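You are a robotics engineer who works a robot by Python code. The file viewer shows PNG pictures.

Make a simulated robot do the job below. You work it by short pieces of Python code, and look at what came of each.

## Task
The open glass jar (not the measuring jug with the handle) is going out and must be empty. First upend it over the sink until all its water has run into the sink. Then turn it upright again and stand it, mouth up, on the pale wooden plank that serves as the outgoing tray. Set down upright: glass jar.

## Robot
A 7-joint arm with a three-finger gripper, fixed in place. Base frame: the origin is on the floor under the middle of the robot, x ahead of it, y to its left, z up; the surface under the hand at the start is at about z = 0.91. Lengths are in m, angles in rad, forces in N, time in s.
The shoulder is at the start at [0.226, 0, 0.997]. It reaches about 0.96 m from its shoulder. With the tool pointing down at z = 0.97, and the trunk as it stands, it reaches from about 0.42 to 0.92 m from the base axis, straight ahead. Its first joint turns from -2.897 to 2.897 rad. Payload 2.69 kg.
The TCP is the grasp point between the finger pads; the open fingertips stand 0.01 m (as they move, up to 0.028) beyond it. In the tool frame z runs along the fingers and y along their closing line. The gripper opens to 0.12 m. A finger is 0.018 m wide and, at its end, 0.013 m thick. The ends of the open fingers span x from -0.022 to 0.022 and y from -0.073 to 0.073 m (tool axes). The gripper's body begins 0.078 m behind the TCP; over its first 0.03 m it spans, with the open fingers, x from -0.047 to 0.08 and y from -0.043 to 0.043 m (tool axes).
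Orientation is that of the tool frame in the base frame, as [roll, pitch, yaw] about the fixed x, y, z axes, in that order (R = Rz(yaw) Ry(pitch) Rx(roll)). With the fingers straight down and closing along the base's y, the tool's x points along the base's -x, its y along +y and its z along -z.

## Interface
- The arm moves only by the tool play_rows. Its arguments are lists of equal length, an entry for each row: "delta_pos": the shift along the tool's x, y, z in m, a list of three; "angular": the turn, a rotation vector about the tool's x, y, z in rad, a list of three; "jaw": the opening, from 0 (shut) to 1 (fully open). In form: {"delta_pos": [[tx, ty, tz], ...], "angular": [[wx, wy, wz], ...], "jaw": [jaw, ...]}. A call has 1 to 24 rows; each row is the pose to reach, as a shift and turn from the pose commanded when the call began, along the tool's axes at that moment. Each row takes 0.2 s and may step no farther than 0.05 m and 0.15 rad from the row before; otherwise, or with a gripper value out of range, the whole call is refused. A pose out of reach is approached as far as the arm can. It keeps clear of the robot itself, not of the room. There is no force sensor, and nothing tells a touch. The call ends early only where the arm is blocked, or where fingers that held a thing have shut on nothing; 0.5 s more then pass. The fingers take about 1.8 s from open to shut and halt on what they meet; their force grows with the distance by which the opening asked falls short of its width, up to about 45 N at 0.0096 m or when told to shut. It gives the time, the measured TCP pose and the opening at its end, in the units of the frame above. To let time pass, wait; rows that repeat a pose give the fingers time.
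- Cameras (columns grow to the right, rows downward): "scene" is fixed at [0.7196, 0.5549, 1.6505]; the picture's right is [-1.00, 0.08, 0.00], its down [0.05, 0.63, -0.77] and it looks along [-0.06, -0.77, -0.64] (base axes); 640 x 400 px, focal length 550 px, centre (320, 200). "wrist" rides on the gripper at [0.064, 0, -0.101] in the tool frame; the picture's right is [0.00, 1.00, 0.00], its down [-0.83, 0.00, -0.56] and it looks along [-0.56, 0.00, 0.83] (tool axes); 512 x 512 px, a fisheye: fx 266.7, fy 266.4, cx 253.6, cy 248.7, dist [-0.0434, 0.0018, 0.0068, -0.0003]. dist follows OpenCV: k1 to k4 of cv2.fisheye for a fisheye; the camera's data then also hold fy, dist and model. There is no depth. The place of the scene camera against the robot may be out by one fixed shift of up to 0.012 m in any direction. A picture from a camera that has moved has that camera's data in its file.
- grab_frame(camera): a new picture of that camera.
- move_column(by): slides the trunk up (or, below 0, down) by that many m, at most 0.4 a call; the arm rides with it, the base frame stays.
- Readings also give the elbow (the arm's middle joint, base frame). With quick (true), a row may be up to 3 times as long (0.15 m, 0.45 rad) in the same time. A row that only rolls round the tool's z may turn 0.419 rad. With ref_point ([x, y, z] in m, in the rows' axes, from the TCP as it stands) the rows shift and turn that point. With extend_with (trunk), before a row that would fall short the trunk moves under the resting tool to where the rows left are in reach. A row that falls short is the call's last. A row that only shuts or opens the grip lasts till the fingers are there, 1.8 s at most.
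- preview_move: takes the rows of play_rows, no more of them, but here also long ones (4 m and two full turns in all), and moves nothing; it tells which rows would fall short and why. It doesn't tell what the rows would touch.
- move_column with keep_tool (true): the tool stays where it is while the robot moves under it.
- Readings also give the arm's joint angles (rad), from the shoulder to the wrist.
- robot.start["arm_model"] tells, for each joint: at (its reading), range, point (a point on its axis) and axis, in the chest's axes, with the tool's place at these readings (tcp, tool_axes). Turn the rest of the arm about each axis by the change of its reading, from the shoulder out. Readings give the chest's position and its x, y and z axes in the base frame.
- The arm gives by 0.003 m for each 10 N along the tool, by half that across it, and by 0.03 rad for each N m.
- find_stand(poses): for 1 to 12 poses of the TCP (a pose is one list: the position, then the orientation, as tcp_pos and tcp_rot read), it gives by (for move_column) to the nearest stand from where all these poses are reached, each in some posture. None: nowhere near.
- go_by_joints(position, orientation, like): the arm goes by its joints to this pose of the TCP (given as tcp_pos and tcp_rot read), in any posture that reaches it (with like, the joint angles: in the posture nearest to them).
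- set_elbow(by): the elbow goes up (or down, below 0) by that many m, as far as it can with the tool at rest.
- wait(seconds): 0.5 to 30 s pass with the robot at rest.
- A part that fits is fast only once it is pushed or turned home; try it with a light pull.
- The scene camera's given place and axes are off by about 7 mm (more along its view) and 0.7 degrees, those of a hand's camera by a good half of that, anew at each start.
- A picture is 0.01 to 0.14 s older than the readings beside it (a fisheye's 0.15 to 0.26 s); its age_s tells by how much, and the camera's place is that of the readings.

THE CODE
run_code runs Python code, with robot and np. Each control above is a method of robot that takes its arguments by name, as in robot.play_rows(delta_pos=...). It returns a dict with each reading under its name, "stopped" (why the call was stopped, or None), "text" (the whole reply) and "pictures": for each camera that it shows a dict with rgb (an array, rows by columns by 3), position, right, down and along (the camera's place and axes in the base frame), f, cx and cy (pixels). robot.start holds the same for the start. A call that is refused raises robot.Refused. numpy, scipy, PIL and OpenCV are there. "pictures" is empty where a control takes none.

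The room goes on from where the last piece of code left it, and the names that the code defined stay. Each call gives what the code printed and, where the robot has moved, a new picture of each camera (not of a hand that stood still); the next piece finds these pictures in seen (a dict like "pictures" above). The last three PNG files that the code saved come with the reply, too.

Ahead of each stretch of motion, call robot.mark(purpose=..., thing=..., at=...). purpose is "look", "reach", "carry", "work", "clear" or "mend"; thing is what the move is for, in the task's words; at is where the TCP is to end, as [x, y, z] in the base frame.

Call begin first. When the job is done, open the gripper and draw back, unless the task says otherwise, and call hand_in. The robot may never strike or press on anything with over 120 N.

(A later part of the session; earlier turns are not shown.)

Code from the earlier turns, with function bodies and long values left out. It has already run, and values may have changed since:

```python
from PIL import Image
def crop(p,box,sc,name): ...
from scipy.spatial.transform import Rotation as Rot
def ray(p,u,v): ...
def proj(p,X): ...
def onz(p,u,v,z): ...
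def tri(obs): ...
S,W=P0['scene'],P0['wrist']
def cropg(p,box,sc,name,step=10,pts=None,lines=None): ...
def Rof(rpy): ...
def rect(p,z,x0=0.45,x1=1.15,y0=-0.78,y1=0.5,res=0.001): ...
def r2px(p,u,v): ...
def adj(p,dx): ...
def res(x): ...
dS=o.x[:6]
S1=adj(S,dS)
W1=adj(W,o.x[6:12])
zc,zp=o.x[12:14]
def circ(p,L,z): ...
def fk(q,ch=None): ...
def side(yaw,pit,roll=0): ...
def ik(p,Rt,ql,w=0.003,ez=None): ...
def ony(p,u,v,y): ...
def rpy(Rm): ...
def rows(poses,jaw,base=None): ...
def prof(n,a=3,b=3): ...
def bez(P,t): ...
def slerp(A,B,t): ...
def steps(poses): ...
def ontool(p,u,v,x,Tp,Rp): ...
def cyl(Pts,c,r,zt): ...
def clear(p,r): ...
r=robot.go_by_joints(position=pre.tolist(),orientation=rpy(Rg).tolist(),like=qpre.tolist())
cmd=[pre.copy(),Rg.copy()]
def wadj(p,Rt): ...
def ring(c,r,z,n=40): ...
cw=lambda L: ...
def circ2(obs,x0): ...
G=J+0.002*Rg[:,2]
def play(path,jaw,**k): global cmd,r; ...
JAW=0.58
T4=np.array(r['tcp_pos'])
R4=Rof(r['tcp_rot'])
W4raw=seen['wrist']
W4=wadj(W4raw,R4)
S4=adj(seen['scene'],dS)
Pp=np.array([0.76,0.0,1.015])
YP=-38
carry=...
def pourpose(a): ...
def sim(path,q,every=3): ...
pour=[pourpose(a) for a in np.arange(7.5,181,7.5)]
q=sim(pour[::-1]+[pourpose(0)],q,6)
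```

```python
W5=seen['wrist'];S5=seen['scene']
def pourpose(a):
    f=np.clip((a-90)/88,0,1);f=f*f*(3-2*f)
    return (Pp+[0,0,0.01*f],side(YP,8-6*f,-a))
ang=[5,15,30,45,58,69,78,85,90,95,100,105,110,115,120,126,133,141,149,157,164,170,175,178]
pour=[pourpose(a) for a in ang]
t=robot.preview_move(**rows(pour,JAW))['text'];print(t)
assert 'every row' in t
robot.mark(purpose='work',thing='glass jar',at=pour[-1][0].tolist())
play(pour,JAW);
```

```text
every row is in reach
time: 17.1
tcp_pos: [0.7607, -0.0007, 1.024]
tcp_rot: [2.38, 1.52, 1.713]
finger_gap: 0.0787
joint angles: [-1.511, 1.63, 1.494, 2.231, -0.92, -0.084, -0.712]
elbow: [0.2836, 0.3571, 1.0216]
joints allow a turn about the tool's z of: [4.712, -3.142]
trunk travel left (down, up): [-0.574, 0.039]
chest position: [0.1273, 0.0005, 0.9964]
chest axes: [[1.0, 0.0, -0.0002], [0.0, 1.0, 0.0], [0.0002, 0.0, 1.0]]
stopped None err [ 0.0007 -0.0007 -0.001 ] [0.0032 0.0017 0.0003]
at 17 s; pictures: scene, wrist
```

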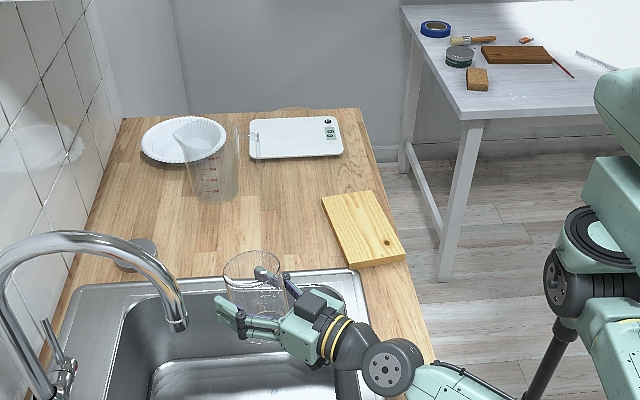

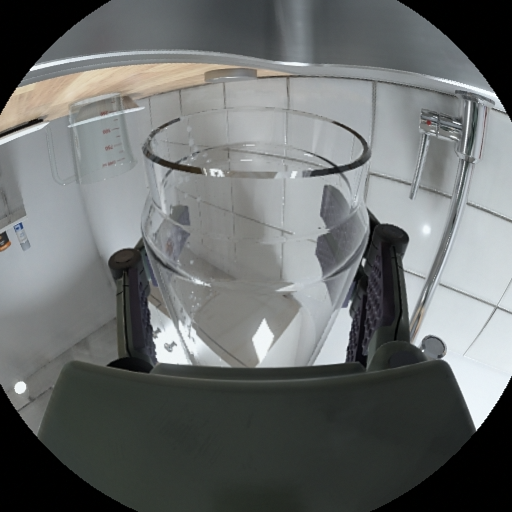

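```python
cropg(seen['wrist'],(110,50,400,380),3.5,'a.png',step=20)
r=robot.wait(seconds=3);print(r['text'])
g=robot.grab_frame(camera='wrist')
cropg(g['pictures']['wrist'],(110,50,400,380),3.5,'b.png',step=20)
```

```text
time: 20.1
tcp_pos: [0.7603, 0.0003, 1.0241]
tcp_rot: [2.371, 1.52, 1.704]
finger_gap: 0.0787
joint angles: [-1.513, 1.632, 1.494, 2.231, -0.92, -0.082, -0.712]
elbow: [0.2836, 0.3571, 1.0216]
trunk travel left (down, up): [-0.574, 0.039]
chest position: [0.1272, 0.0005, 0.9964]
chest axes: [[1.0, 0.0, -0.0002], [0.0, 1.0, 0.0], [0.0002, 0.0, 1.0]]
at 20 s; pictures: scene, wrist, a.png, b.png
```

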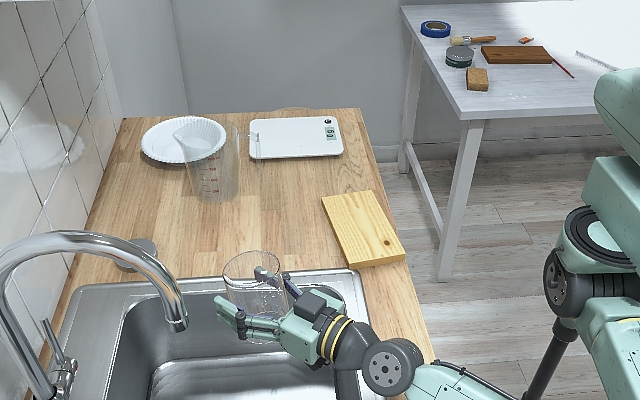

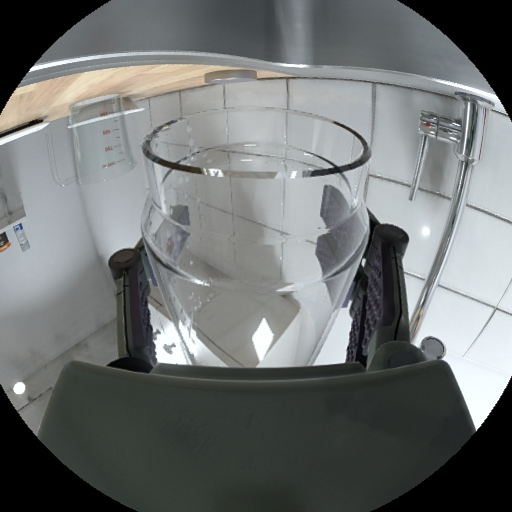

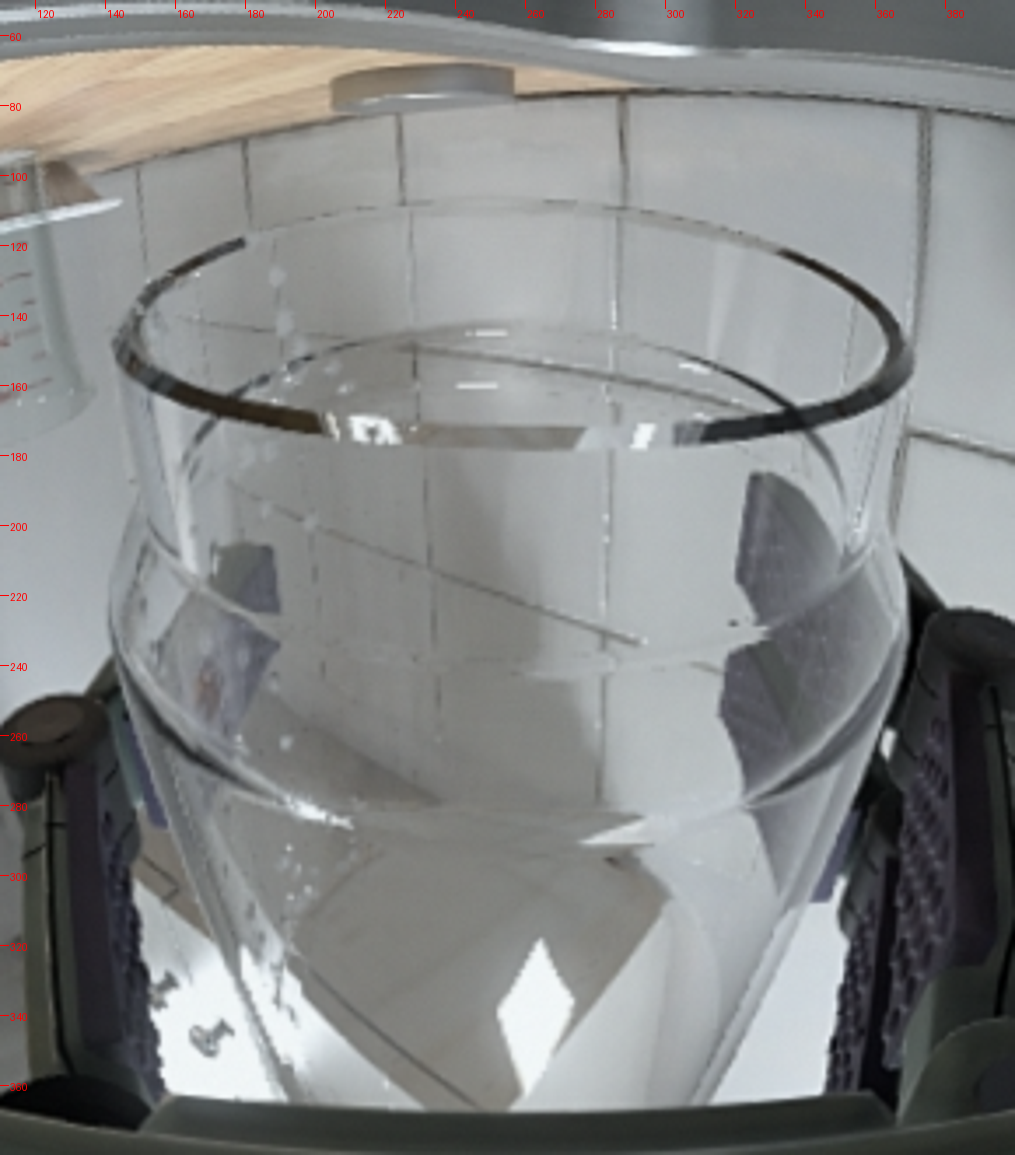

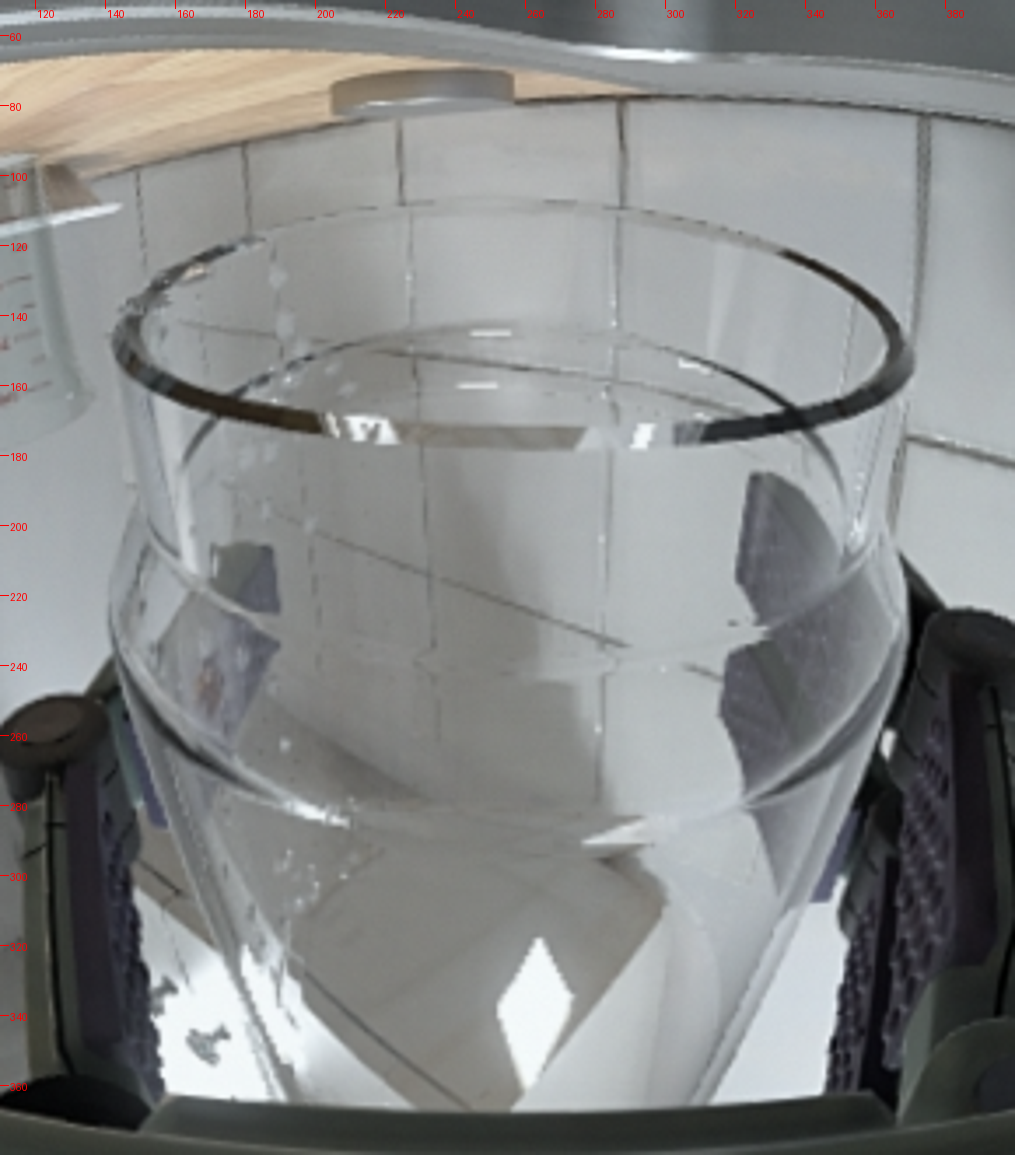

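```python
Sav=dict(S1);Sav['rgb']=np.mean([np.asarray(p['rgb'],float) for p in(S,S5,seen['scene'])],0)
cropg(Sav,(340,240,415,280),16,'a.png',step=5)
W5a=wadj(W5,Rof([-3.114,-1.43,-0.691]))
cropg(W5a,(460,235,512,390),7,'b.png',step=10,pts=proj(W5a,np.array([[.5922,-.1406,zp],[.5922,-.1406,zc],[.6231,-.3365,zp],[.6231,-.3365,zc]])))
YL=-84;Rl=side(YL,8);dl=np.array([np.cos(np.radians(YL)),np.sin(np.radians(YL)),0])
PL=np.array([0.554,-0.244,0.988])+0.009*dl
H=PL+[0,0,0.02]
Pq=cmd[0].copy()
back=[(Pq,side(YP,2,-a)) for a in[174,165,151,133,113,94,77,63,52,43]]
tt=prof(14,3,4);rr=prof(14,0,9)
back+=[(bez([Pq,[0.70,-0.08,1.035],PL+[0.005,0.01,0.06],H],t),side(YP+(YL-YP)*min(1,t*1.0),2+6*min(1,2*t),-43*(1-min(1,u*1.2)))) for t,u in zip(tt,rr)]
print([round(Rot.from_matrix(a[1].T@b[1]).magnitude(),3) for a,b in zip(back,back[1:])],steps(back))
q=sim(back,np.array(r['joint angles']),2)
q=sim([(PL,Rl)]+[(PL-dl*d+[0,0,d*0.4],Rl) for d in(0.03,0.06,0.09,0.12)],q,1)
print(robot.preview_move(**rows(back,JAW))['text'])
```

```text
[0.157, 0.244, 0.314, 0.349, 0.332, 0.297, 0.244, 0.192, 0.157, 0.098, 0.104, 0.115, 0.128, 0.129, 0.123, 0.116, 0.108, 0.096, 0.076, 0.061, 0.046, 0.031, 0.015] (np.float64(0.04028732454899489), 0.3490658503988657)
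[0.76  0.    1.025] [-1.51  1.63  1.49  2.23 -0.88 -0.09 -0.68] 0.0 el [0.282 0.357 1.02 ] [0.302 0.029 0.29 ]
[0.76  0.    1.025] [-1.51  1.65  1.51  2.23 -0.68 -0.07 -0.48] 0.0 el [0.281 0.357 1.028] [0.303 0.023 0.289]
[0.76  0.    1.025] [-1.51  1.67  1.52  2.23 -0.35 -0.06 -0.16] 0.0 el [0.281 0.356 1.037] [0.318 0.03  0.303]
[0.76  0.    1.025] [-1.51  1.69  1.53  2.23 -0.04 -0.05  0.14] 0.0 el [0.28  0.355 1.043] [0.322 0.03  0.313]
[0.76  0.    1.025] [-1.51  1.7   1.53  2.23  0.18 -0.06  0.35] 0.0 el [0.28  0.355 1.047] [0.308 0.036 0.297]
[ 0.7556 -0.0059  1.0257] [-1.51  1.72  1.53  2.24  0.3  -0.04  0.47] 0.0 el [0.28  0.354 1.051] [0.3   0.048 0.295]
[ 0.73   -0.0387  1.0293] [-1.51  1.74  1.51  2.28  0.38  0.01  0.55] 0.0 el [0.281 0.352 1.061] [0.285 0.061 0.314]
[ 0.6813 -0.0989  1.0339] [-1.49  1.78  1.46  2.38  0.45  0.05  0.62] 0.0 el [0.289 0.348 1.078] [0.264 0.073 0.355]
[ 0.6307 -0.1601  1.0351] [-1.42  1.82  1.41  2.46  0.5   0.06  0.68] 0.0 el [0.311 0.339 1.093] [0.246 0.082 0.401]
[ 0.5873 -0.2124  1.0306] [-1.31  1.81  1.41  2.5   0.56  0.06  0.74] 0.0 el [0.347 0.329 1.087] [0.206 0.082 0.444]
[ 0.5616 -0.2439  1.0197] [-1.21  1.74  1.43  2.49  0.59  0.13  0.78] 0.0 el [0.381 0.32  1.062] [0.182 0.071 0.468]
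[ 0.5554 -0.2522  1.0102] [-1.17  1.67  1.45  2.46  0.6   0.21  0.82] 0.0 el [0.397 0.316 1.036] [0.175 0.062 0.471]
[ 0.5549 -0.253   1.008 ] [-1.16  1.65  1.45  2.45  0.61  0.23  0.83] 0.0 el [0.399 0.316 1.03 ] [0.174 0.059 0.471]
[ 0.5549 -0.253   0.988 ] [-1.16  1.62  1.51  2.46  0.64  0.22  0.87] 0.0 el [0.4   0.316 1.017] [0.174 0.039 0.471]
[ 0.5518 -0.2231  1.    ] [-1.26  1.57  1.45  2.47  0.6   0.33  0.88] 0.0 el [0.369 0.332 1.003] [0.199 0.051 0.474]
[ 0.5487 -0.1933  1.012 ] [-1.35  1.53  1.39  2.46  0.56  0.44  0.89] 0.0 el [0.338 0.344 0.99 ] [0.226 0.063 0.477]
[ 0.5455 -0.1634  1.024 ] [-1.43  1.49  1.34  2.45  0.52  0.56  0.9 ] 0.0 el [0.31  0.352 0.978] [0.253 0.075 0.48 ]
[ 0.5424 -0.1336  1.036 ] [-1.5   1.46  1.29  2.43  0.48  0.66  0.91] 0.0 el [0.285 0.356 0.969] [0.281 0.087 0.483]
would fall short: row 19 (row 19: joint 4 at its end (1 is at the shoulder); short by 0.028 m and 5.323 rad; another posture of the arm reaches the last pose; with extend_with the robot looks for a place from which the rows are in reach)
at 20 s; pictures: scene, wrist, a.png, b.png
```

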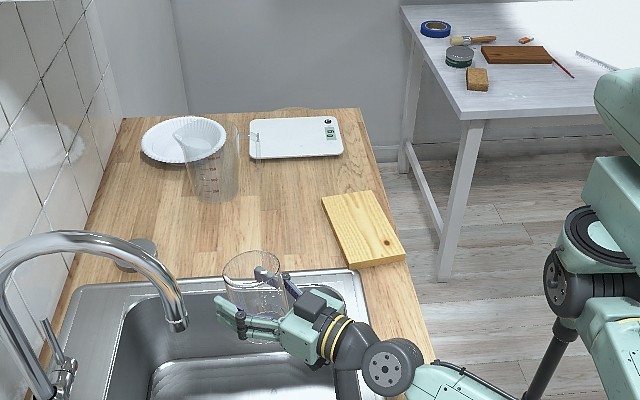

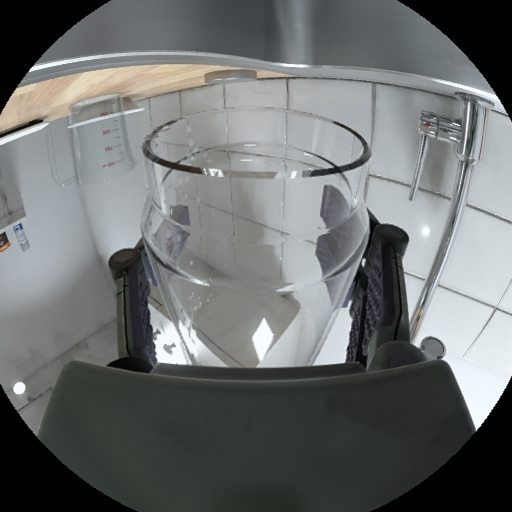

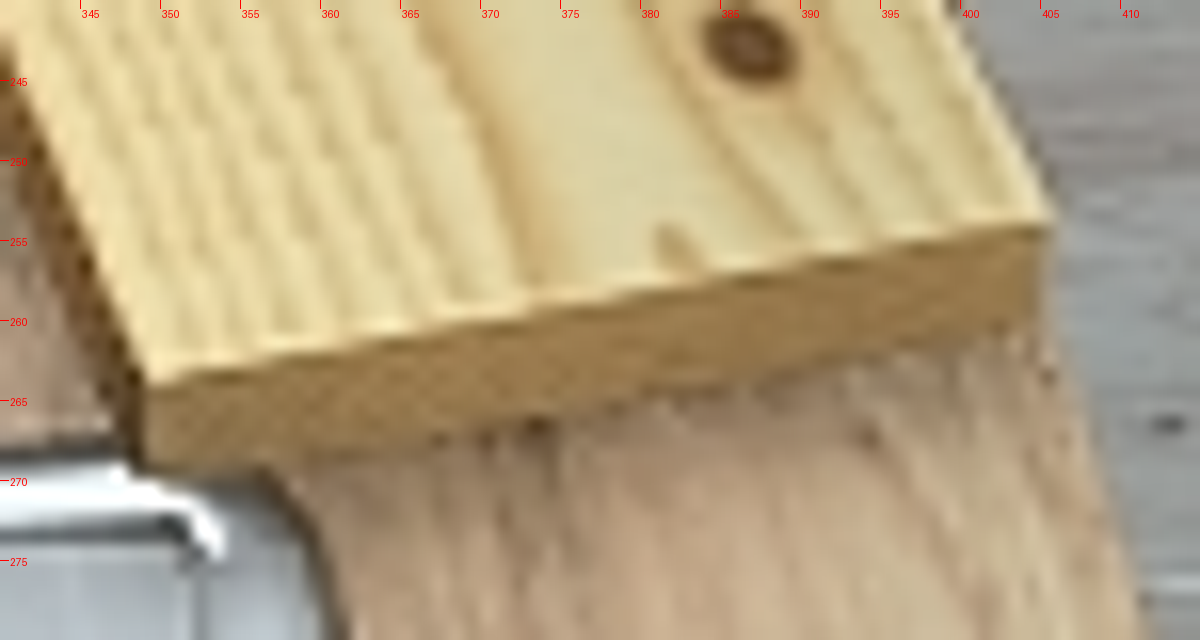

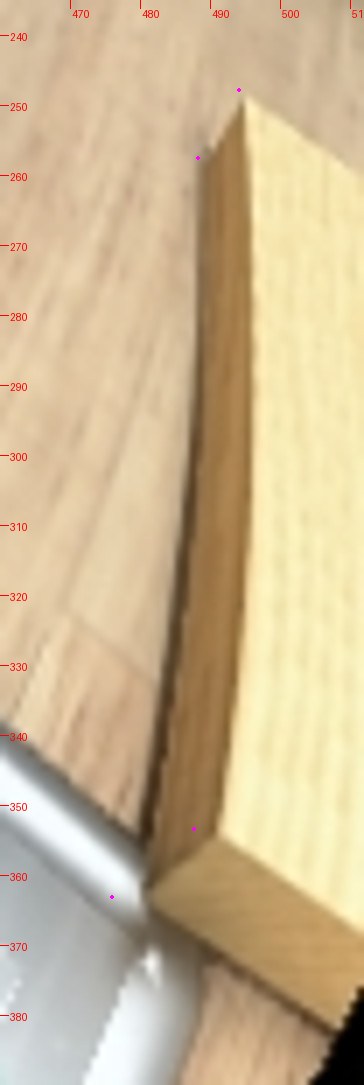

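```python
qn=np.array(r['joint angles'])
def simq(path,q):
    Q=[];E=[]
    for p,rr in path:
        q,e=ik(p,rr,q);Q.append(q);E.append(fk(q)[2][3])
    return np.array(Q),np.array(E)
sm=lambda f:(lambda g:g*g*(3-2*g))(np.clip(f,0,1))
def planA(YL):
    dl=np.array([np.cos(np.radians(YL)),np.sin(np.radians(YL)),0]);PL=np.array([0.554,-0.246,0.987])+0.009*dl;H=PL+[0,0,0.02]
    b=[(Pq,side(YP,2,-a)) for a in[174,165,151,133,113,93,74,58,46,37]]
    b+=[(bez([Pq,[0.70,-0.08,1.035],PL+[0.01,0.01,0.06],H],t),side(YP+(YL-YP)*(1-(1-t)**1.3),2+6*min(1,2*t),-37*(1-min(1,u*1.2)))) for t,u in zip(prof(14,3,4),prof(14,0,9))]
    return b,PL,dl
def planB(YL,YM):
    dl=np.array([np.cos(np.radians(YL)),np.sin(np.radians(YL)),0]);PL=np.array([0.554,-0.246,0.987])+0.009*dl;H=PL+[0,0,0.02]
    Mid=np.array([0.735,-0.03,1.03])
    b=[(Pq+(Mid-Pq)*t*t,side(YP+(YM-YP)*t,2+6*min(1,2*t),-178*(1-t))) for t in prof(24,2,2)]
    b+=[(bez([Mid,[0.68,-0.1,1.04],PL+[0.01,0.01,0.06],H],t),side(YM+(YL-YM)*t,8)) for t in prof(13,3,4)]
    return b,PL,dl
for n,(b,PL,dl) in[('A86',planA(-86)),('A90',planA(-90)),('B88',planB(-88,-60))]:
    Q,E=simq(b+[(PL,b[-1][1])]+[(PL-dl*d+[0,0,h],b[-1][1]) for d,h in((.03,.01),(.06,.04),(.08,.08),(.09,.12))],qn)
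    print(n,'q4max',Q[:,3].max().round(3),'place',Q[-5].round(2),E[-5],'end',Q[-1].round(2),E[-1],'minz',E[:,2].min())
    print([round(Rot.from_matrix(a[1].T@c[1]).magnitude(),3) for a,c in zip(b,b[1:])])
    print(robot.preview_move(**rows(b if len(b)<25 else b[::2],JAW))['text'])
```

```text
A86 q4max 2.441 place [-1.14  1.59  1.5   2.43  0.63  0.27  0.89] [0.4056 0.3138 1.006 ] end [-1.35  1.59  1.12  2.34  0.4   0.63  0.79] [0.3329 0.345  1.0211] minz 0.9919530018327715
[0.157, 0.244, 0.314, 0.349, 0.349, 0.332, 0.279, 0.209, 0.157, 0.087, 0.099, 0.115, 0.133, 0.131, 0.124, 0.115, 0.105, 0.091, 0.067, 0.047, 0.03, 0.015, 0.005]
would fall short: row 19 (row 19: joint 4 at its end (1 is at the shoulder); short by 0.026 m and 4.992 rad; another posture of the arm reaches the last pose; with extend_with the robot looks for a place from which the rows are in reach)
A90 q4max 2.394 place [-1.12  1.53  1.48  2.39  0.61  0.38  0.93] [0.4127 0.3094 0.9858] end [-1.3   1.57  1.13  2.28  0.38  0.71  0.84] [0.3518 0.339  1.0112] minz 0.9756434507214804
[0.157, 0.244, 0.314, 0.349, 0.349, 0.332, 0.279, 0.209, 0.157, 0.087, 0.101, 0.119, 0.139, 0.138, 0.13, 0.121, 0.111, 0.096, 0.073, 0.051, 0.032, 0.017, 0.005]
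would fall short: row 19 (row 19: joint 4 at its end (1 is at the shoulder); short by 0.026 m and 4.869 rad; another posture of the arm reaches the last pose; with extend_with the robot looks for a place from which the rows are in reach)
B88 q4max 2.418 place [-1.14  1.59  1.5   2.41  0.53  0.31  1.  ] [0.4083 0.3121 1.0065] end [-1.35  1.62  1.14  2.31  0.31  0.66  0.89] [0.3356 0.3434 1.0304] minz 0.9969550336373252
[0.096, 0.143, 0.144, 0.144, 0.144, 0.144, 0.144, 0.144, 0.145, 0.145, 0.145, 0.145, 0.145, 0.145, 0.145, 0.145, 0.145, 0.145, 0.145, 0.145, 0.145, 0.096, 0.048, 0.013, 0.026, 0.039, 0.051, 0.051, 0.051, 0.051, 0.051, 0.051, 0.041, 0.031, 0.021, 0.01]
every row is in reach
at 20 s; pictures: scene, wrist
```

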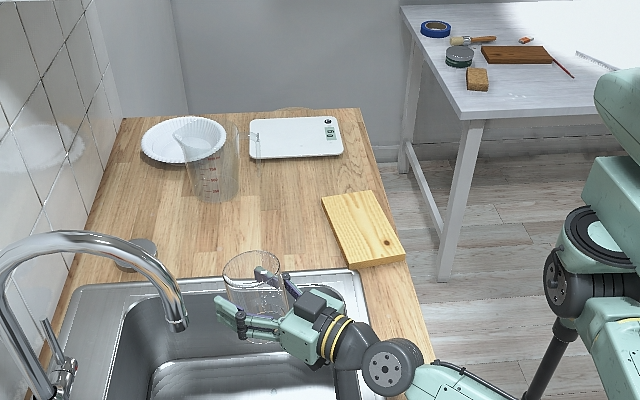

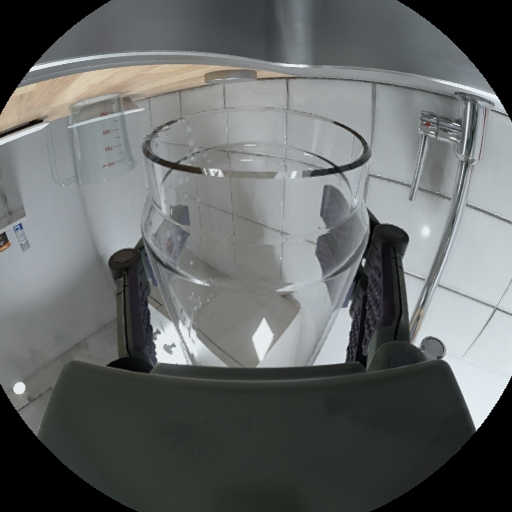

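```python
def rows(poses,jaw,base=None):
    p0,R0=cmd if base is None else base
    jw=list(jaw) if np.ndim(jaw) else [float(jaw)]*len(poses)
    A=[];prev=np.zeros(3)
    for _,rr in poses:
        v=Rot.from_matrix(R0.T@rr).as_rotvec();n=np.linalg.norm(v)
        if n>1:
            w=v*(1-2*np.pi/n)
            if np.linalg.norm(w-prev)<np.linalg.norm(v-prev): v=w
        A.append(v.tolist());prev=v
    return dict(delta_pos=[(R0.T@(np.array(p)-p0)).tolist() for p,_ in poses],angular=A,jaw=jw)
def planC(YL,YM,k):
    dl=np.array([np.cos(np.radians(YL)),np.sin(np.radians(YL)),0]);PL=np.array([0.555,-0.247,0.987])+0.009*dl;H=PL+[0,0,0.02]
    a1=[175,170,164,157,150,143,135.5,128,120][:k]
    b=[(Pq,side(YP+(YM-YP)*(i+1)/k,2+6*(i+1)/k,-a)) for i,a in enumerate(a1)]
    b+=[(Pq,side(YM,8,-a1[-1]*(1-t))) for t in prof(10,1,3)]
    c=[(bez([Pq,[0.70,-0.08,1.035],PL+[0.01,0.01,0.06],H],t),side(YM+(YL-YM)*(1-(1-t)**1.3),8)) for t in prof(15,3,4)]
    return b,c,PL,dl
for a in[(-84,-38,6),(-80,-38,6),(-80,-38,9),(-80,-55,9),(-78,-55,9)]:
    b,c,PL,dl=planC(*a);bb=b+c
    ret=[(PL,bb[-1][1])]+[(PL-dl*d+[0,0,h],bb[-1][1]) for d,h in((.03,.01),(.06,.04),(.08,.08),(.09,.12))]
    Q,E=simq(bb+ret,qn)
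    print(a,'q4max',Q[:,3].max().round(3),'place',Q[-5].round(2),E[-5],'end',Q[-1].round(2),E[-1],'minz',E[:,2].min())
    print(robot.preview_move(**rows(bb[::2]+ret,JAW))['text'])
```

```text
(-84, -38, 6) q4max 2.465 place [-1.15  1.63  1.52  2.46  0.61  0.21  0.89] [0.4036 0.3142 1.0202] end [-1.38  1.62  1.12  2.37  0.39  0.58  0.78] [0.3232 0.3471 1.0309] minz 1.0038806177511517
every row is in reach
(-80, -38, 6) q4max 2.518 place [-1.17  1.7   1.54  2.5   0.62  0.08  0.85] [0.3977 0.3145 1.0466] end [-1.44  1.66  1.11  2.43  0.4   0.49  0.74] [0.3035 0.3505 1.045 ] minz 1.0232237986252148
every row is in reach
(-80, -38, 9) q4max 2.518 place [-1.17  1.7   1.54  2.5   0.62  0.08  0.85] [0.3977 0.3145 1.0465] end [-1.44  1.66  1.11  2.43  0.4   0.49  0.74] [0.3036 0.3505 1.0447] minz 1.0229586855581903
every row is in reach
(-80, -55, 9) q4max 2.518 place [-1.17  1.71  1.54  2.5   0.52  0.08  0.95] [0.3975 0.3141 1.0498] end [-1.46  1.69  1.12  2.43  0.31  0.48  0.82] [0.2971 0.35   1.0575] minz 1.013057657054001
every row is in reach
(-78, -55, 9) q4max 2.544 place [-1.17  1.75  1.55  2.52  0.51  0.02  0.94] [0.3951 0.3132 1.062 ] end [-1.48  1.72  1.11  2.46  0.31  0.43  0.8 ] [0.2871 0.3505 1.0653] minz 1.013057657054001
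every row is in reach
at 20 s; pictures: scene, wrist
```

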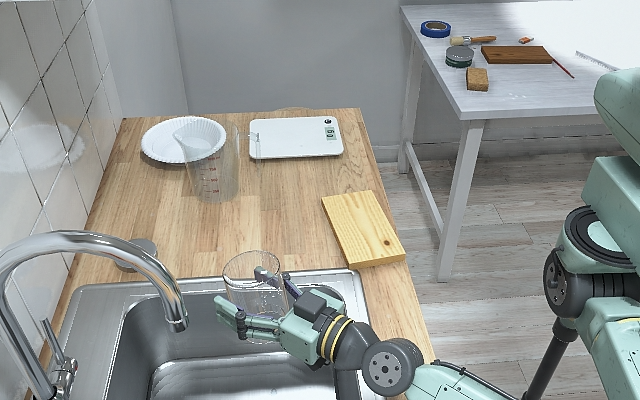

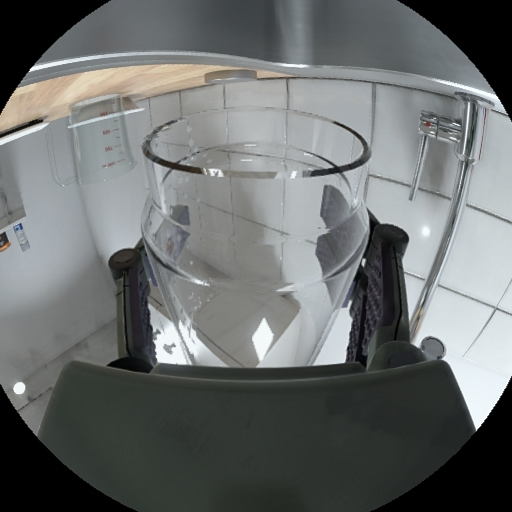

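```python
b,c,PL,dl=planC(-81,-38,5)
print([round(Rot.from_matrix(x[1].T@y[1]).magnitude(),3) for x,y in zip([tuple(cmd)]+b,b)])
t=robot.preview_move(**rows(b,JAW))['text'];print(t);assert 'every row' in t
robot.mark(purpose='work',thing='glass jar',at=Pq.tolist())
play(b,JAW);
```

```text
[0.056, 0.09, 0.107, 0.124, 0.124, 0.164, 0.327, 0.327, 0.327, 0.327, 0.327, 0.327, 0.245, 0.164, 0.082]
every row is in reach
time: 23.6
tcp_pos: [0.7603, 0.0001, 1.025]
tcp_rot: [3.113, -1.433, -0.635]
finger_gap: 0.0787
joint angles: [-1.525, 1.869, 1.538, 2.217, 0.553, -0.017, 0.752]
elbow: [0.2775, 0.3419, 1.104]
joints allow a turn about the tool's z of: [1.571, -6.109]
trunk travel left (down, up): [-0.574, 0.039]
chest position: [0.1272, 0.0005, 0.9964]
chest axes: [[1.0, 0.0, -0.0002], [0.0, 1.0, -0.0001], [0.0002, 0.0001, 1.0]]
stopped None err [0.0003 0.0001 0.    ] [-0.0006  0.0019 -0.0039]
at 24 s; pictures: scene, wrist
```

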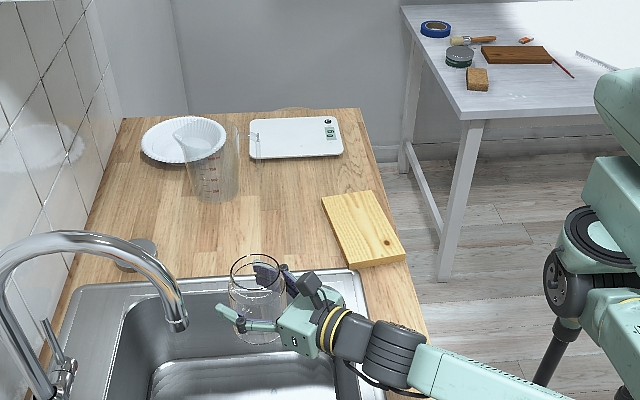

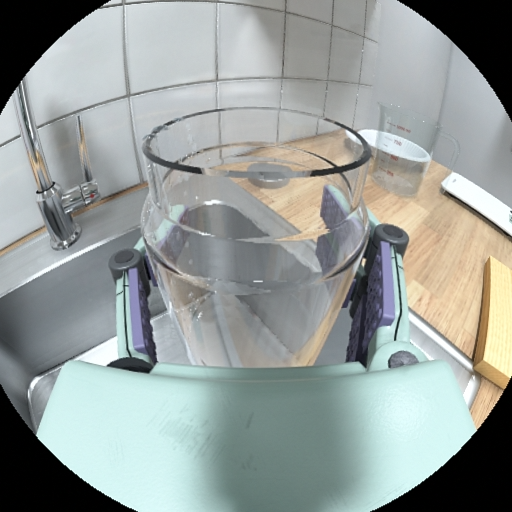

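```python
def pair(A,B,box,sc,name):
    ims=[Image.fromarray(np.asarray(p['rgb']).astype(np.uint8)).crop(box) for p in(A,B)]
    ims=[i.resize((int(i.width*sc),int(i.height*sc)),Image.BICUBIC) for i in ims]
    Image.fromarray(np.hstack([np.asarray(i) for i in ims])).save(name)
pair(W5,seen['wrist'],(150,220,360,380),3.6,'a.png')
pair(S5,seen['scene'],(210,245,310,360),7,'b.png')
print(steps(c),robot.preview_move(**rows(c,JAW))['text'])
for p,_ in c: print(p)
```

```text
(np.float64(0.036712938496321526), 0.08010450289264708) every row is in reach
[ 0.756  -0.0053  1.0257]
[ 0.7474 -0.0167  1.027 ]
[ 0.7332 -0.0352  1.0289]
[ 0.7125 -0.0619  1.0313]
[ 0.6903 -0.0901  1.0332]
[ 0.6676 -0.1189  1.0344]
[ 0.645  -0.1473  1.0348]
[ 0.6233 -0.1743  1.0341]
[ 0.6034 -0.199   1.0321]
[ 0.586  -0.2205  1.0286]
[ 0.5718 -0.2378  1.0234]
[ 0.5634 -0.2479  1.0179]
[ 0.559  -0.2531  1.0128]
[ 0.557  -0.2552  1.009 ]
[ 0.5564 -0.2559  1.007 ]
at 24 s; pictures: scene, wrist, a.png, b.png
```

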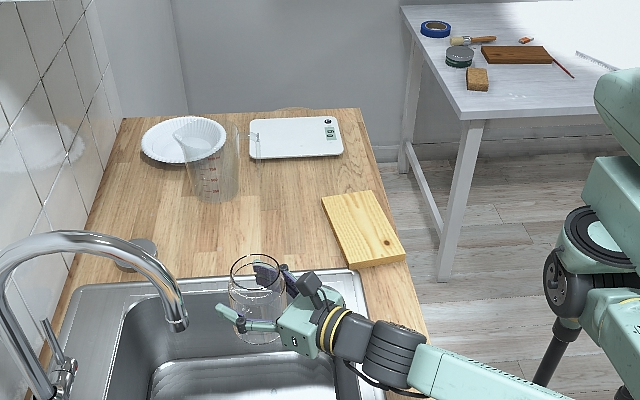

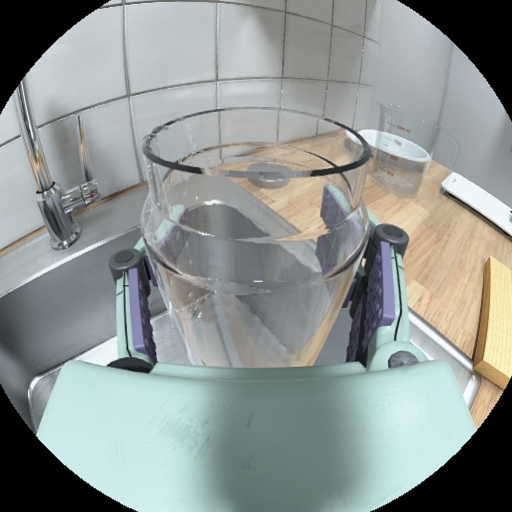

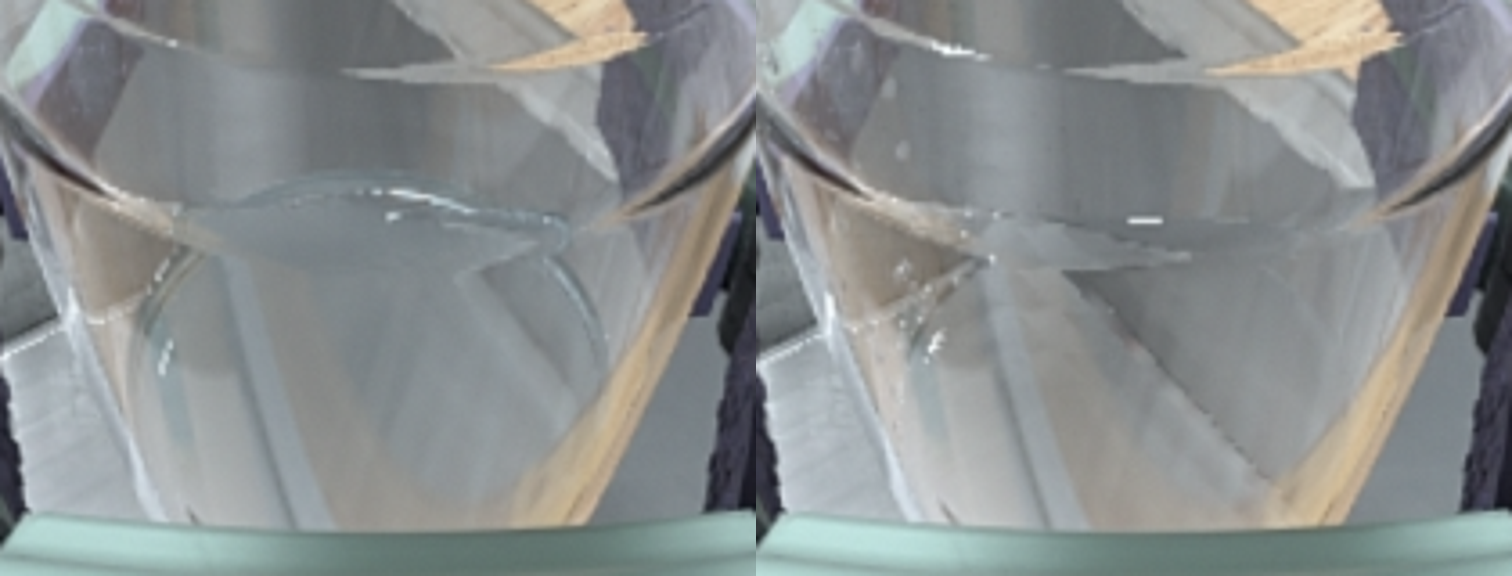

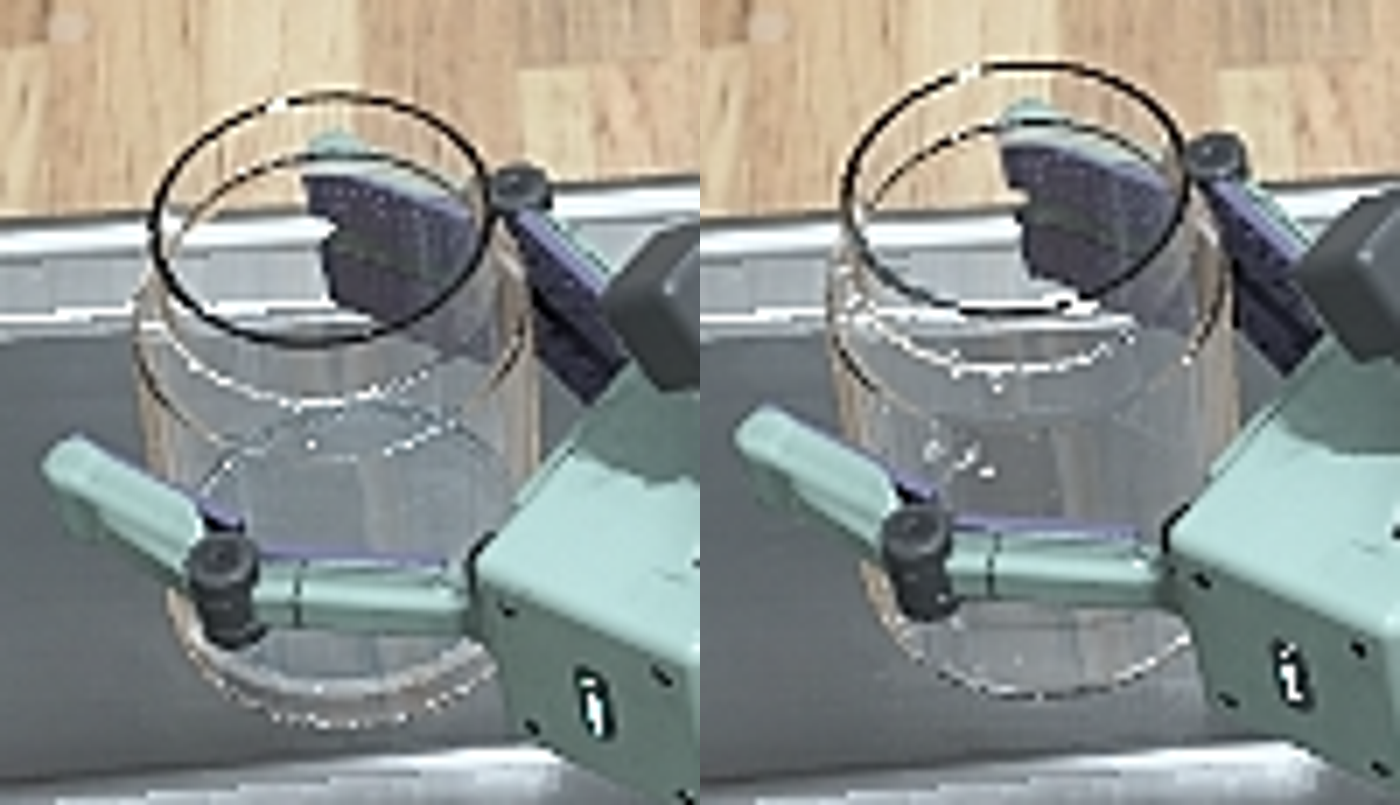

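```python
robot.mark(purpose='carry',thing='glass jar',at=c[-1][0].tolist())
play(c,JAW);
```

```text
time: 27.1
tcp_pos: [0.556, -0.2538, 1.0061]
tcp_rot: [-3.12, -1.428, -1.433]
finger_gap: 0.0785
joint angles: [-1.176, 1.714, 1.463, 2.489, 0.607, 0.134, 0.803]
elbow: [0.3947, 0.3176, 1.0522]
joints allow a turn about the tool's z of: [2.793, -4.189]
trunk travel left (down, up): [-0.574, 0.039]
chest position: [0.1272, 0.0005, 0.9964]
chest axes: [[1.0, 0.0, -0.0001], [0.0, 1.0, 0.0001], [0.0001, -0.0001, 1.0]]
stopped None err [-0.0004  0.0021 -0.0009] [ 0.0025 -0.0031  0.0027]
at 27 s; pictures: scene, wrist
```

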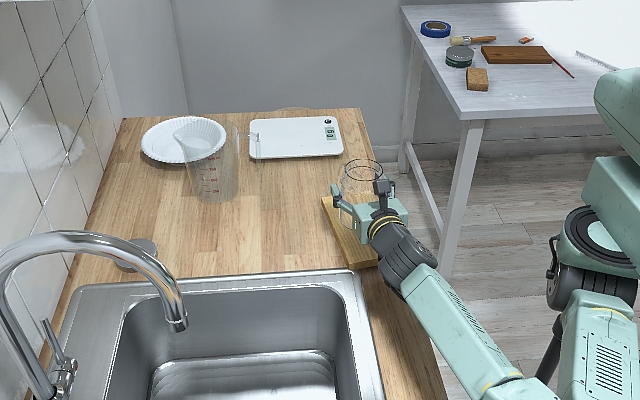

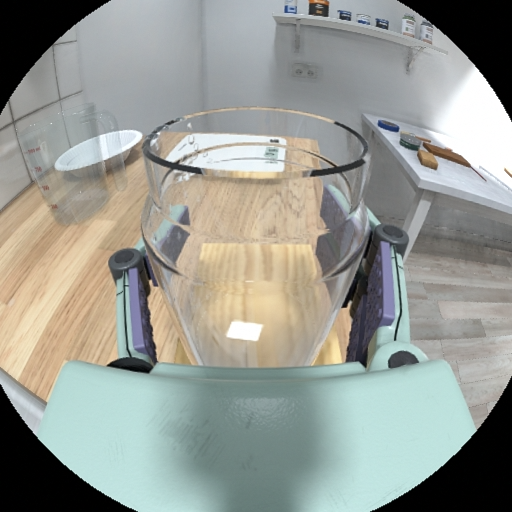

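```python
W7=seen['wrist'];S7=seen['scene'];W7a=wadj(W7,Rof(r['tcp_rot']))
print(tri([(S1,300+108/5,60+688/5),(W7a,203,243),(W5a,494.7,248.8)]),tri([(S1,300+358/5,60+650/5),(W7a,311,245),(W1,106,170.4)]))
PLz=np.r_[PL[:2],0.9875];Rl=cmd[1].copy()
down=[(cmd[0]+(PLz-cmd[0])*t,Rl) for t in prof(6,1,4)]
robot.mark(purpose='carry',thing='glass jar',at=PLz.tolist())
play(down,JAW);
```

```text
(array([ 0.6201, -0.3481,  0.9175]), [array([ 0.8, -0.8]), array([-1.3, -0.2]), array([-0.8,  0.7])]) (array([ 0.5142, -0.3531,  0.9243]), [array([-0.1, -0.1]), array([0.7, 1. ]), array([-0.3,  0.4])])
time: 28.4
tcp_pos: [0.5587, -0.2552, 0.9903]
tcp_rot: [-3.107, -1.422, -1.445]
finger_gap: 0.0785
joint angles: [-1.166, 1.702, 1.513, 2.492, 0.634, 0.117, 0.827]
elbow: [0.3994, 0.3149, 1.0431]
joints allow a turn about the tool's z of: [2.793, -5.76]
trunk travel left (down, up): [-0.574, 0.039]
chest position: [0.1268, 0.0006, 0.9966]
chest axes: [[1.0, 0.0, 0.0004], [0.0, 1.0, -0.0002], [-0.0004, 0.0002, 1.0]]
stopped None err [0.0023 0.0007 0.0028] [ 0.0036 -0.0091  0.0047]
at 28 s; pictures: scene, wrist
```

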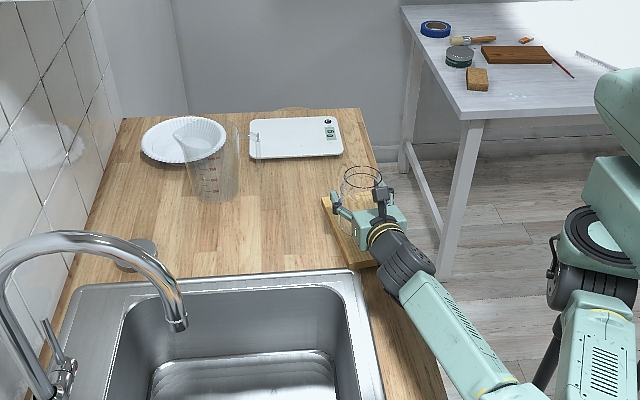

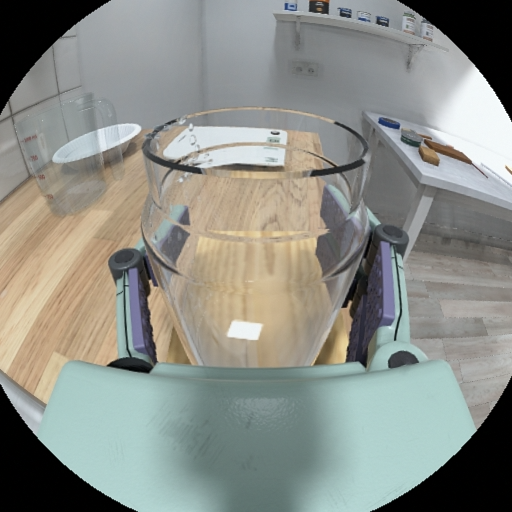

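```python
g=robot.grab_frame(camera='wrist');print(g['text'])
W8=g['pictures']['wrist'];print(W8['position'],W8['along'],W4raw['position'],W4raw['along'])
pair(W4raw,W8,(130,90,390,380),2.8,'a.png')
pair(S7,seen['scene'],(310,150,420,275),6.5,'b.png')
```

```text
taken
[ 0.543  -0.1661  1.0689] [ 0.1196 -0.7295 -0.6734] [ 0.9454 -0.2772  1.0486] [ 0.546  -0.5105 -0.6644]
at 28 s; pictures: a.png, b.png
```

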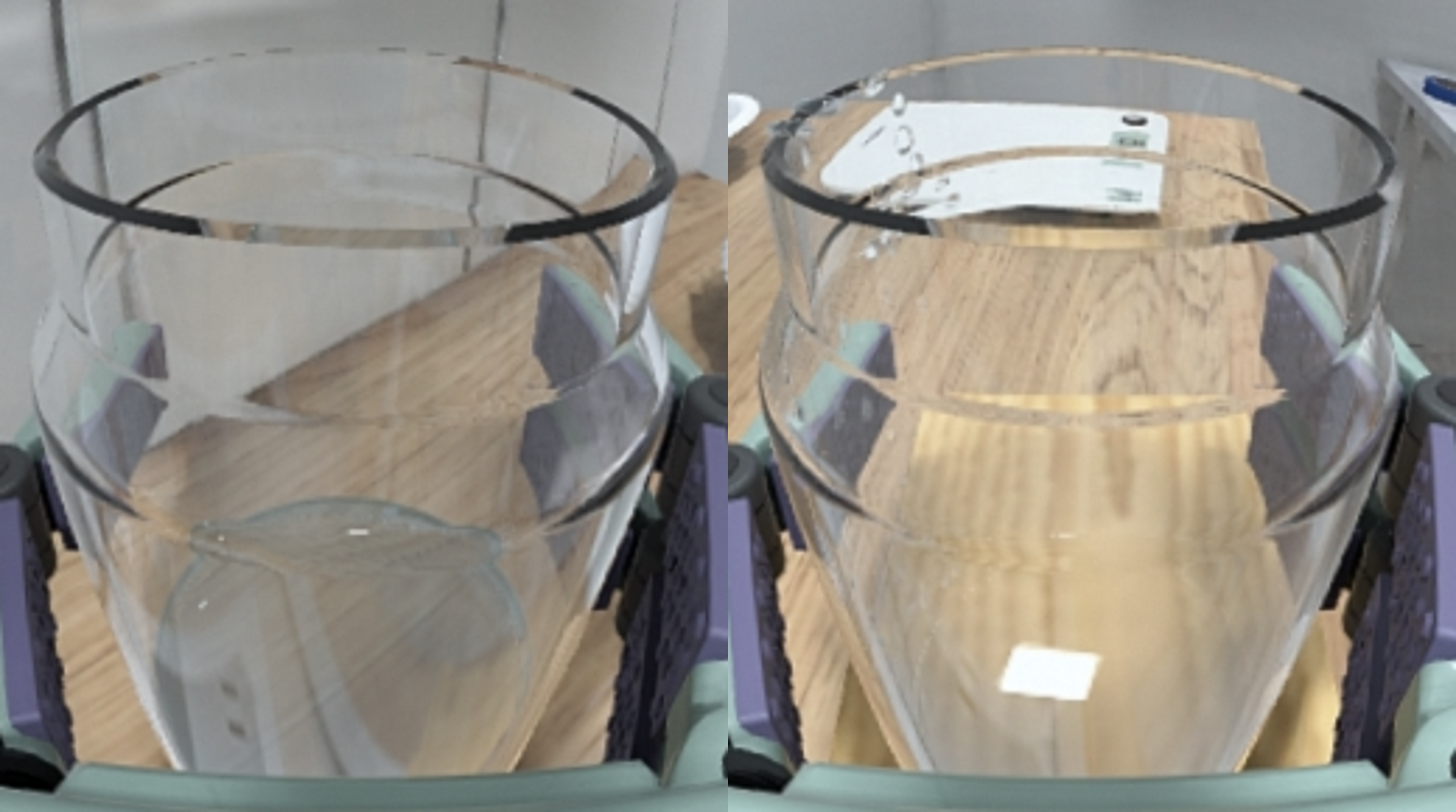

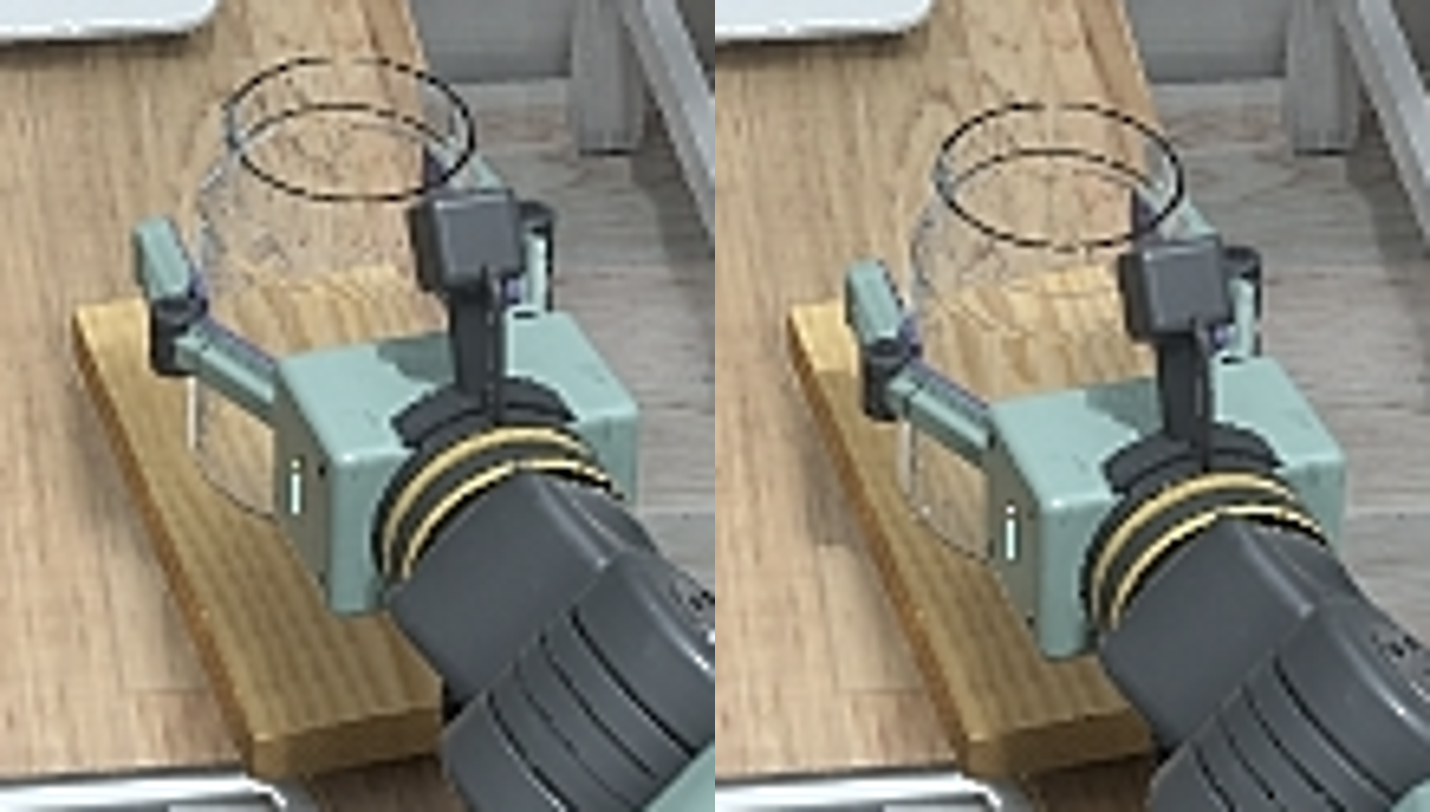

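```python
PLz=np.r_[PL[:2],0.9848]
robot.mark(purpose='carry',thing='glass jar',at=PLz.tolist())
play([(cmd[0]+(PLz-cmd[0])*t,Rl) for t in(0.6,1.0)],JAW);
```

```text
time: 28.9
tcp_pos: [0.5587, -0.2553, 0.9902]
tcp_rot: [-3.109, -1.42, -1.444]
finger_gap: 0.0788
joint angles: [-1.166, 1.702, 1.515, 2.492, 0.634, 0.117, 0.827]
elbow: [0.3981, 0.3124, 1.0471]
joints allow a turn about the tool's z of: [2.793, -5.76]
trunk travel left (down, up): [-0.574, 0.039]
chest position: [0.1266, 0.0007, 0.9967]
chest axes: [[1.0, 0.0, 0.0007], [0.0, 1.0, -0.0002], [-0.0007, 0.0002, 1.0]]
stopped None err [0.0023 0.0006 0.0054] [ 0.0026 -0.0111  0.0046]
at 29 s; pictures: scene, wrist
```

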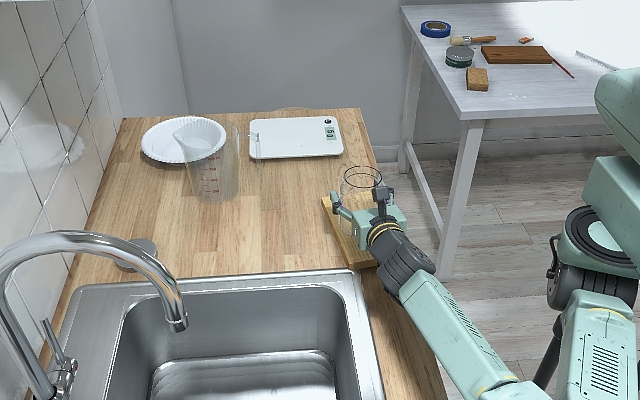

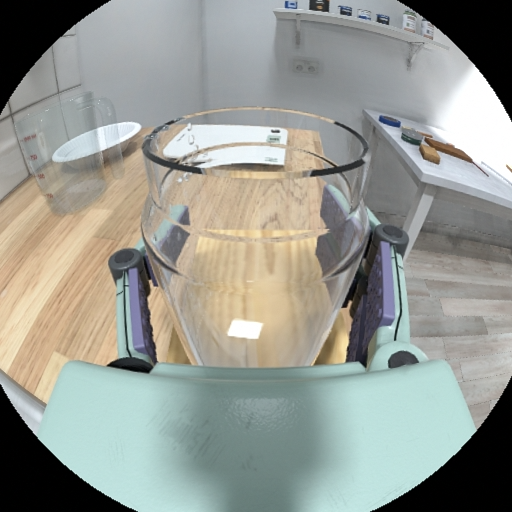

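```python
Pr=np.r_[PL[:2]+[0.001,0],0.9895]
End=Pr-dl*0.125+[0.0,0,0.11]
ret=[(Pr,Rl),(Pr,Rl)]+[(bez([Pr,Pr-dl*0.08+[0,0,0.025],End],t),Rl) for t in prof(10,3,3)]
jw=[JAW]+[1.0]*(len(ret)-1)
Q,E=simq(ret,np.array(r['joint angles']));print(Q[-1],E.min(0),E[-1])
t=robot.preview_move(**rows(ret,jw))['text'];print(t);assert 'every row' in t
robot.mark(purpose='clear',thing='glass jar',at=End.tolist())
play(ret[:2],jw[:2])
assert r['finger_gap']>0.11 and r['stopped'] is None
play(ret[2:],1.0);
```

```text
[-1.5011  1.5626  1.105   2.4122  0.4028  0.6314  0.7748] [0.2811 0.3146 1.0048] [0.2811 0.3577 1.0107]
every row is in reach
time: 30.0
tcp_pos: [0.5589, -0.2553, 0.9905]
tcp_rot: [-3.138, -1.43, -1.414]
finger_gap: 0.1194
joint angles: [-1.168, 1.689, 1.517, 2.492, 0.635, 0.115, 0.829]
elbow: [0.3995, 0.3158, 1.0407]
joints allow a turn about the tool's z of: [2.793, -5.76]
trunk travel left (down, up): [-0.574, 0.039]
chest position: [0.1271, 0.0005, 0.9964]
chest axes: [[1.0, 0.0, 0.0], [0.0, 1.0, 0.0], [0.0, 0.0, 1.0]]
stopped None err [0.0015 0.0006 0.001 ] [ 0.0033 -0.0012  0.    ]
time: 32.4
tcp_pos: [0.538, -0.1324, 1.0985]
tcp_rot: [3.139, -1.43, -1.409]
finger_gap: 0.1194
joint angles: [-1.506, 1.562, 1.1, 2.416, 0.403, 0.632, 0.768]
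elbow: [0.2807, 0.3568, 1.0073]
joints allow a turn about the tool's z of: [2.967, -1.745]
trunk travel left (down, up): [-0.574, 0.039]
chest position: [0.1262, -0.0012, 0.996]
chest axes: [[1.0, 0.0, -0.0002], [0.0, 1.0, -0.0001], [0.0002, 0.0001, 1.0]]
stopped None err [ 0.0001  0.     -0.001 ] [ 0.0021 -0.0012 -0.0007]
at 32 s; pictures: scene, wrist
```

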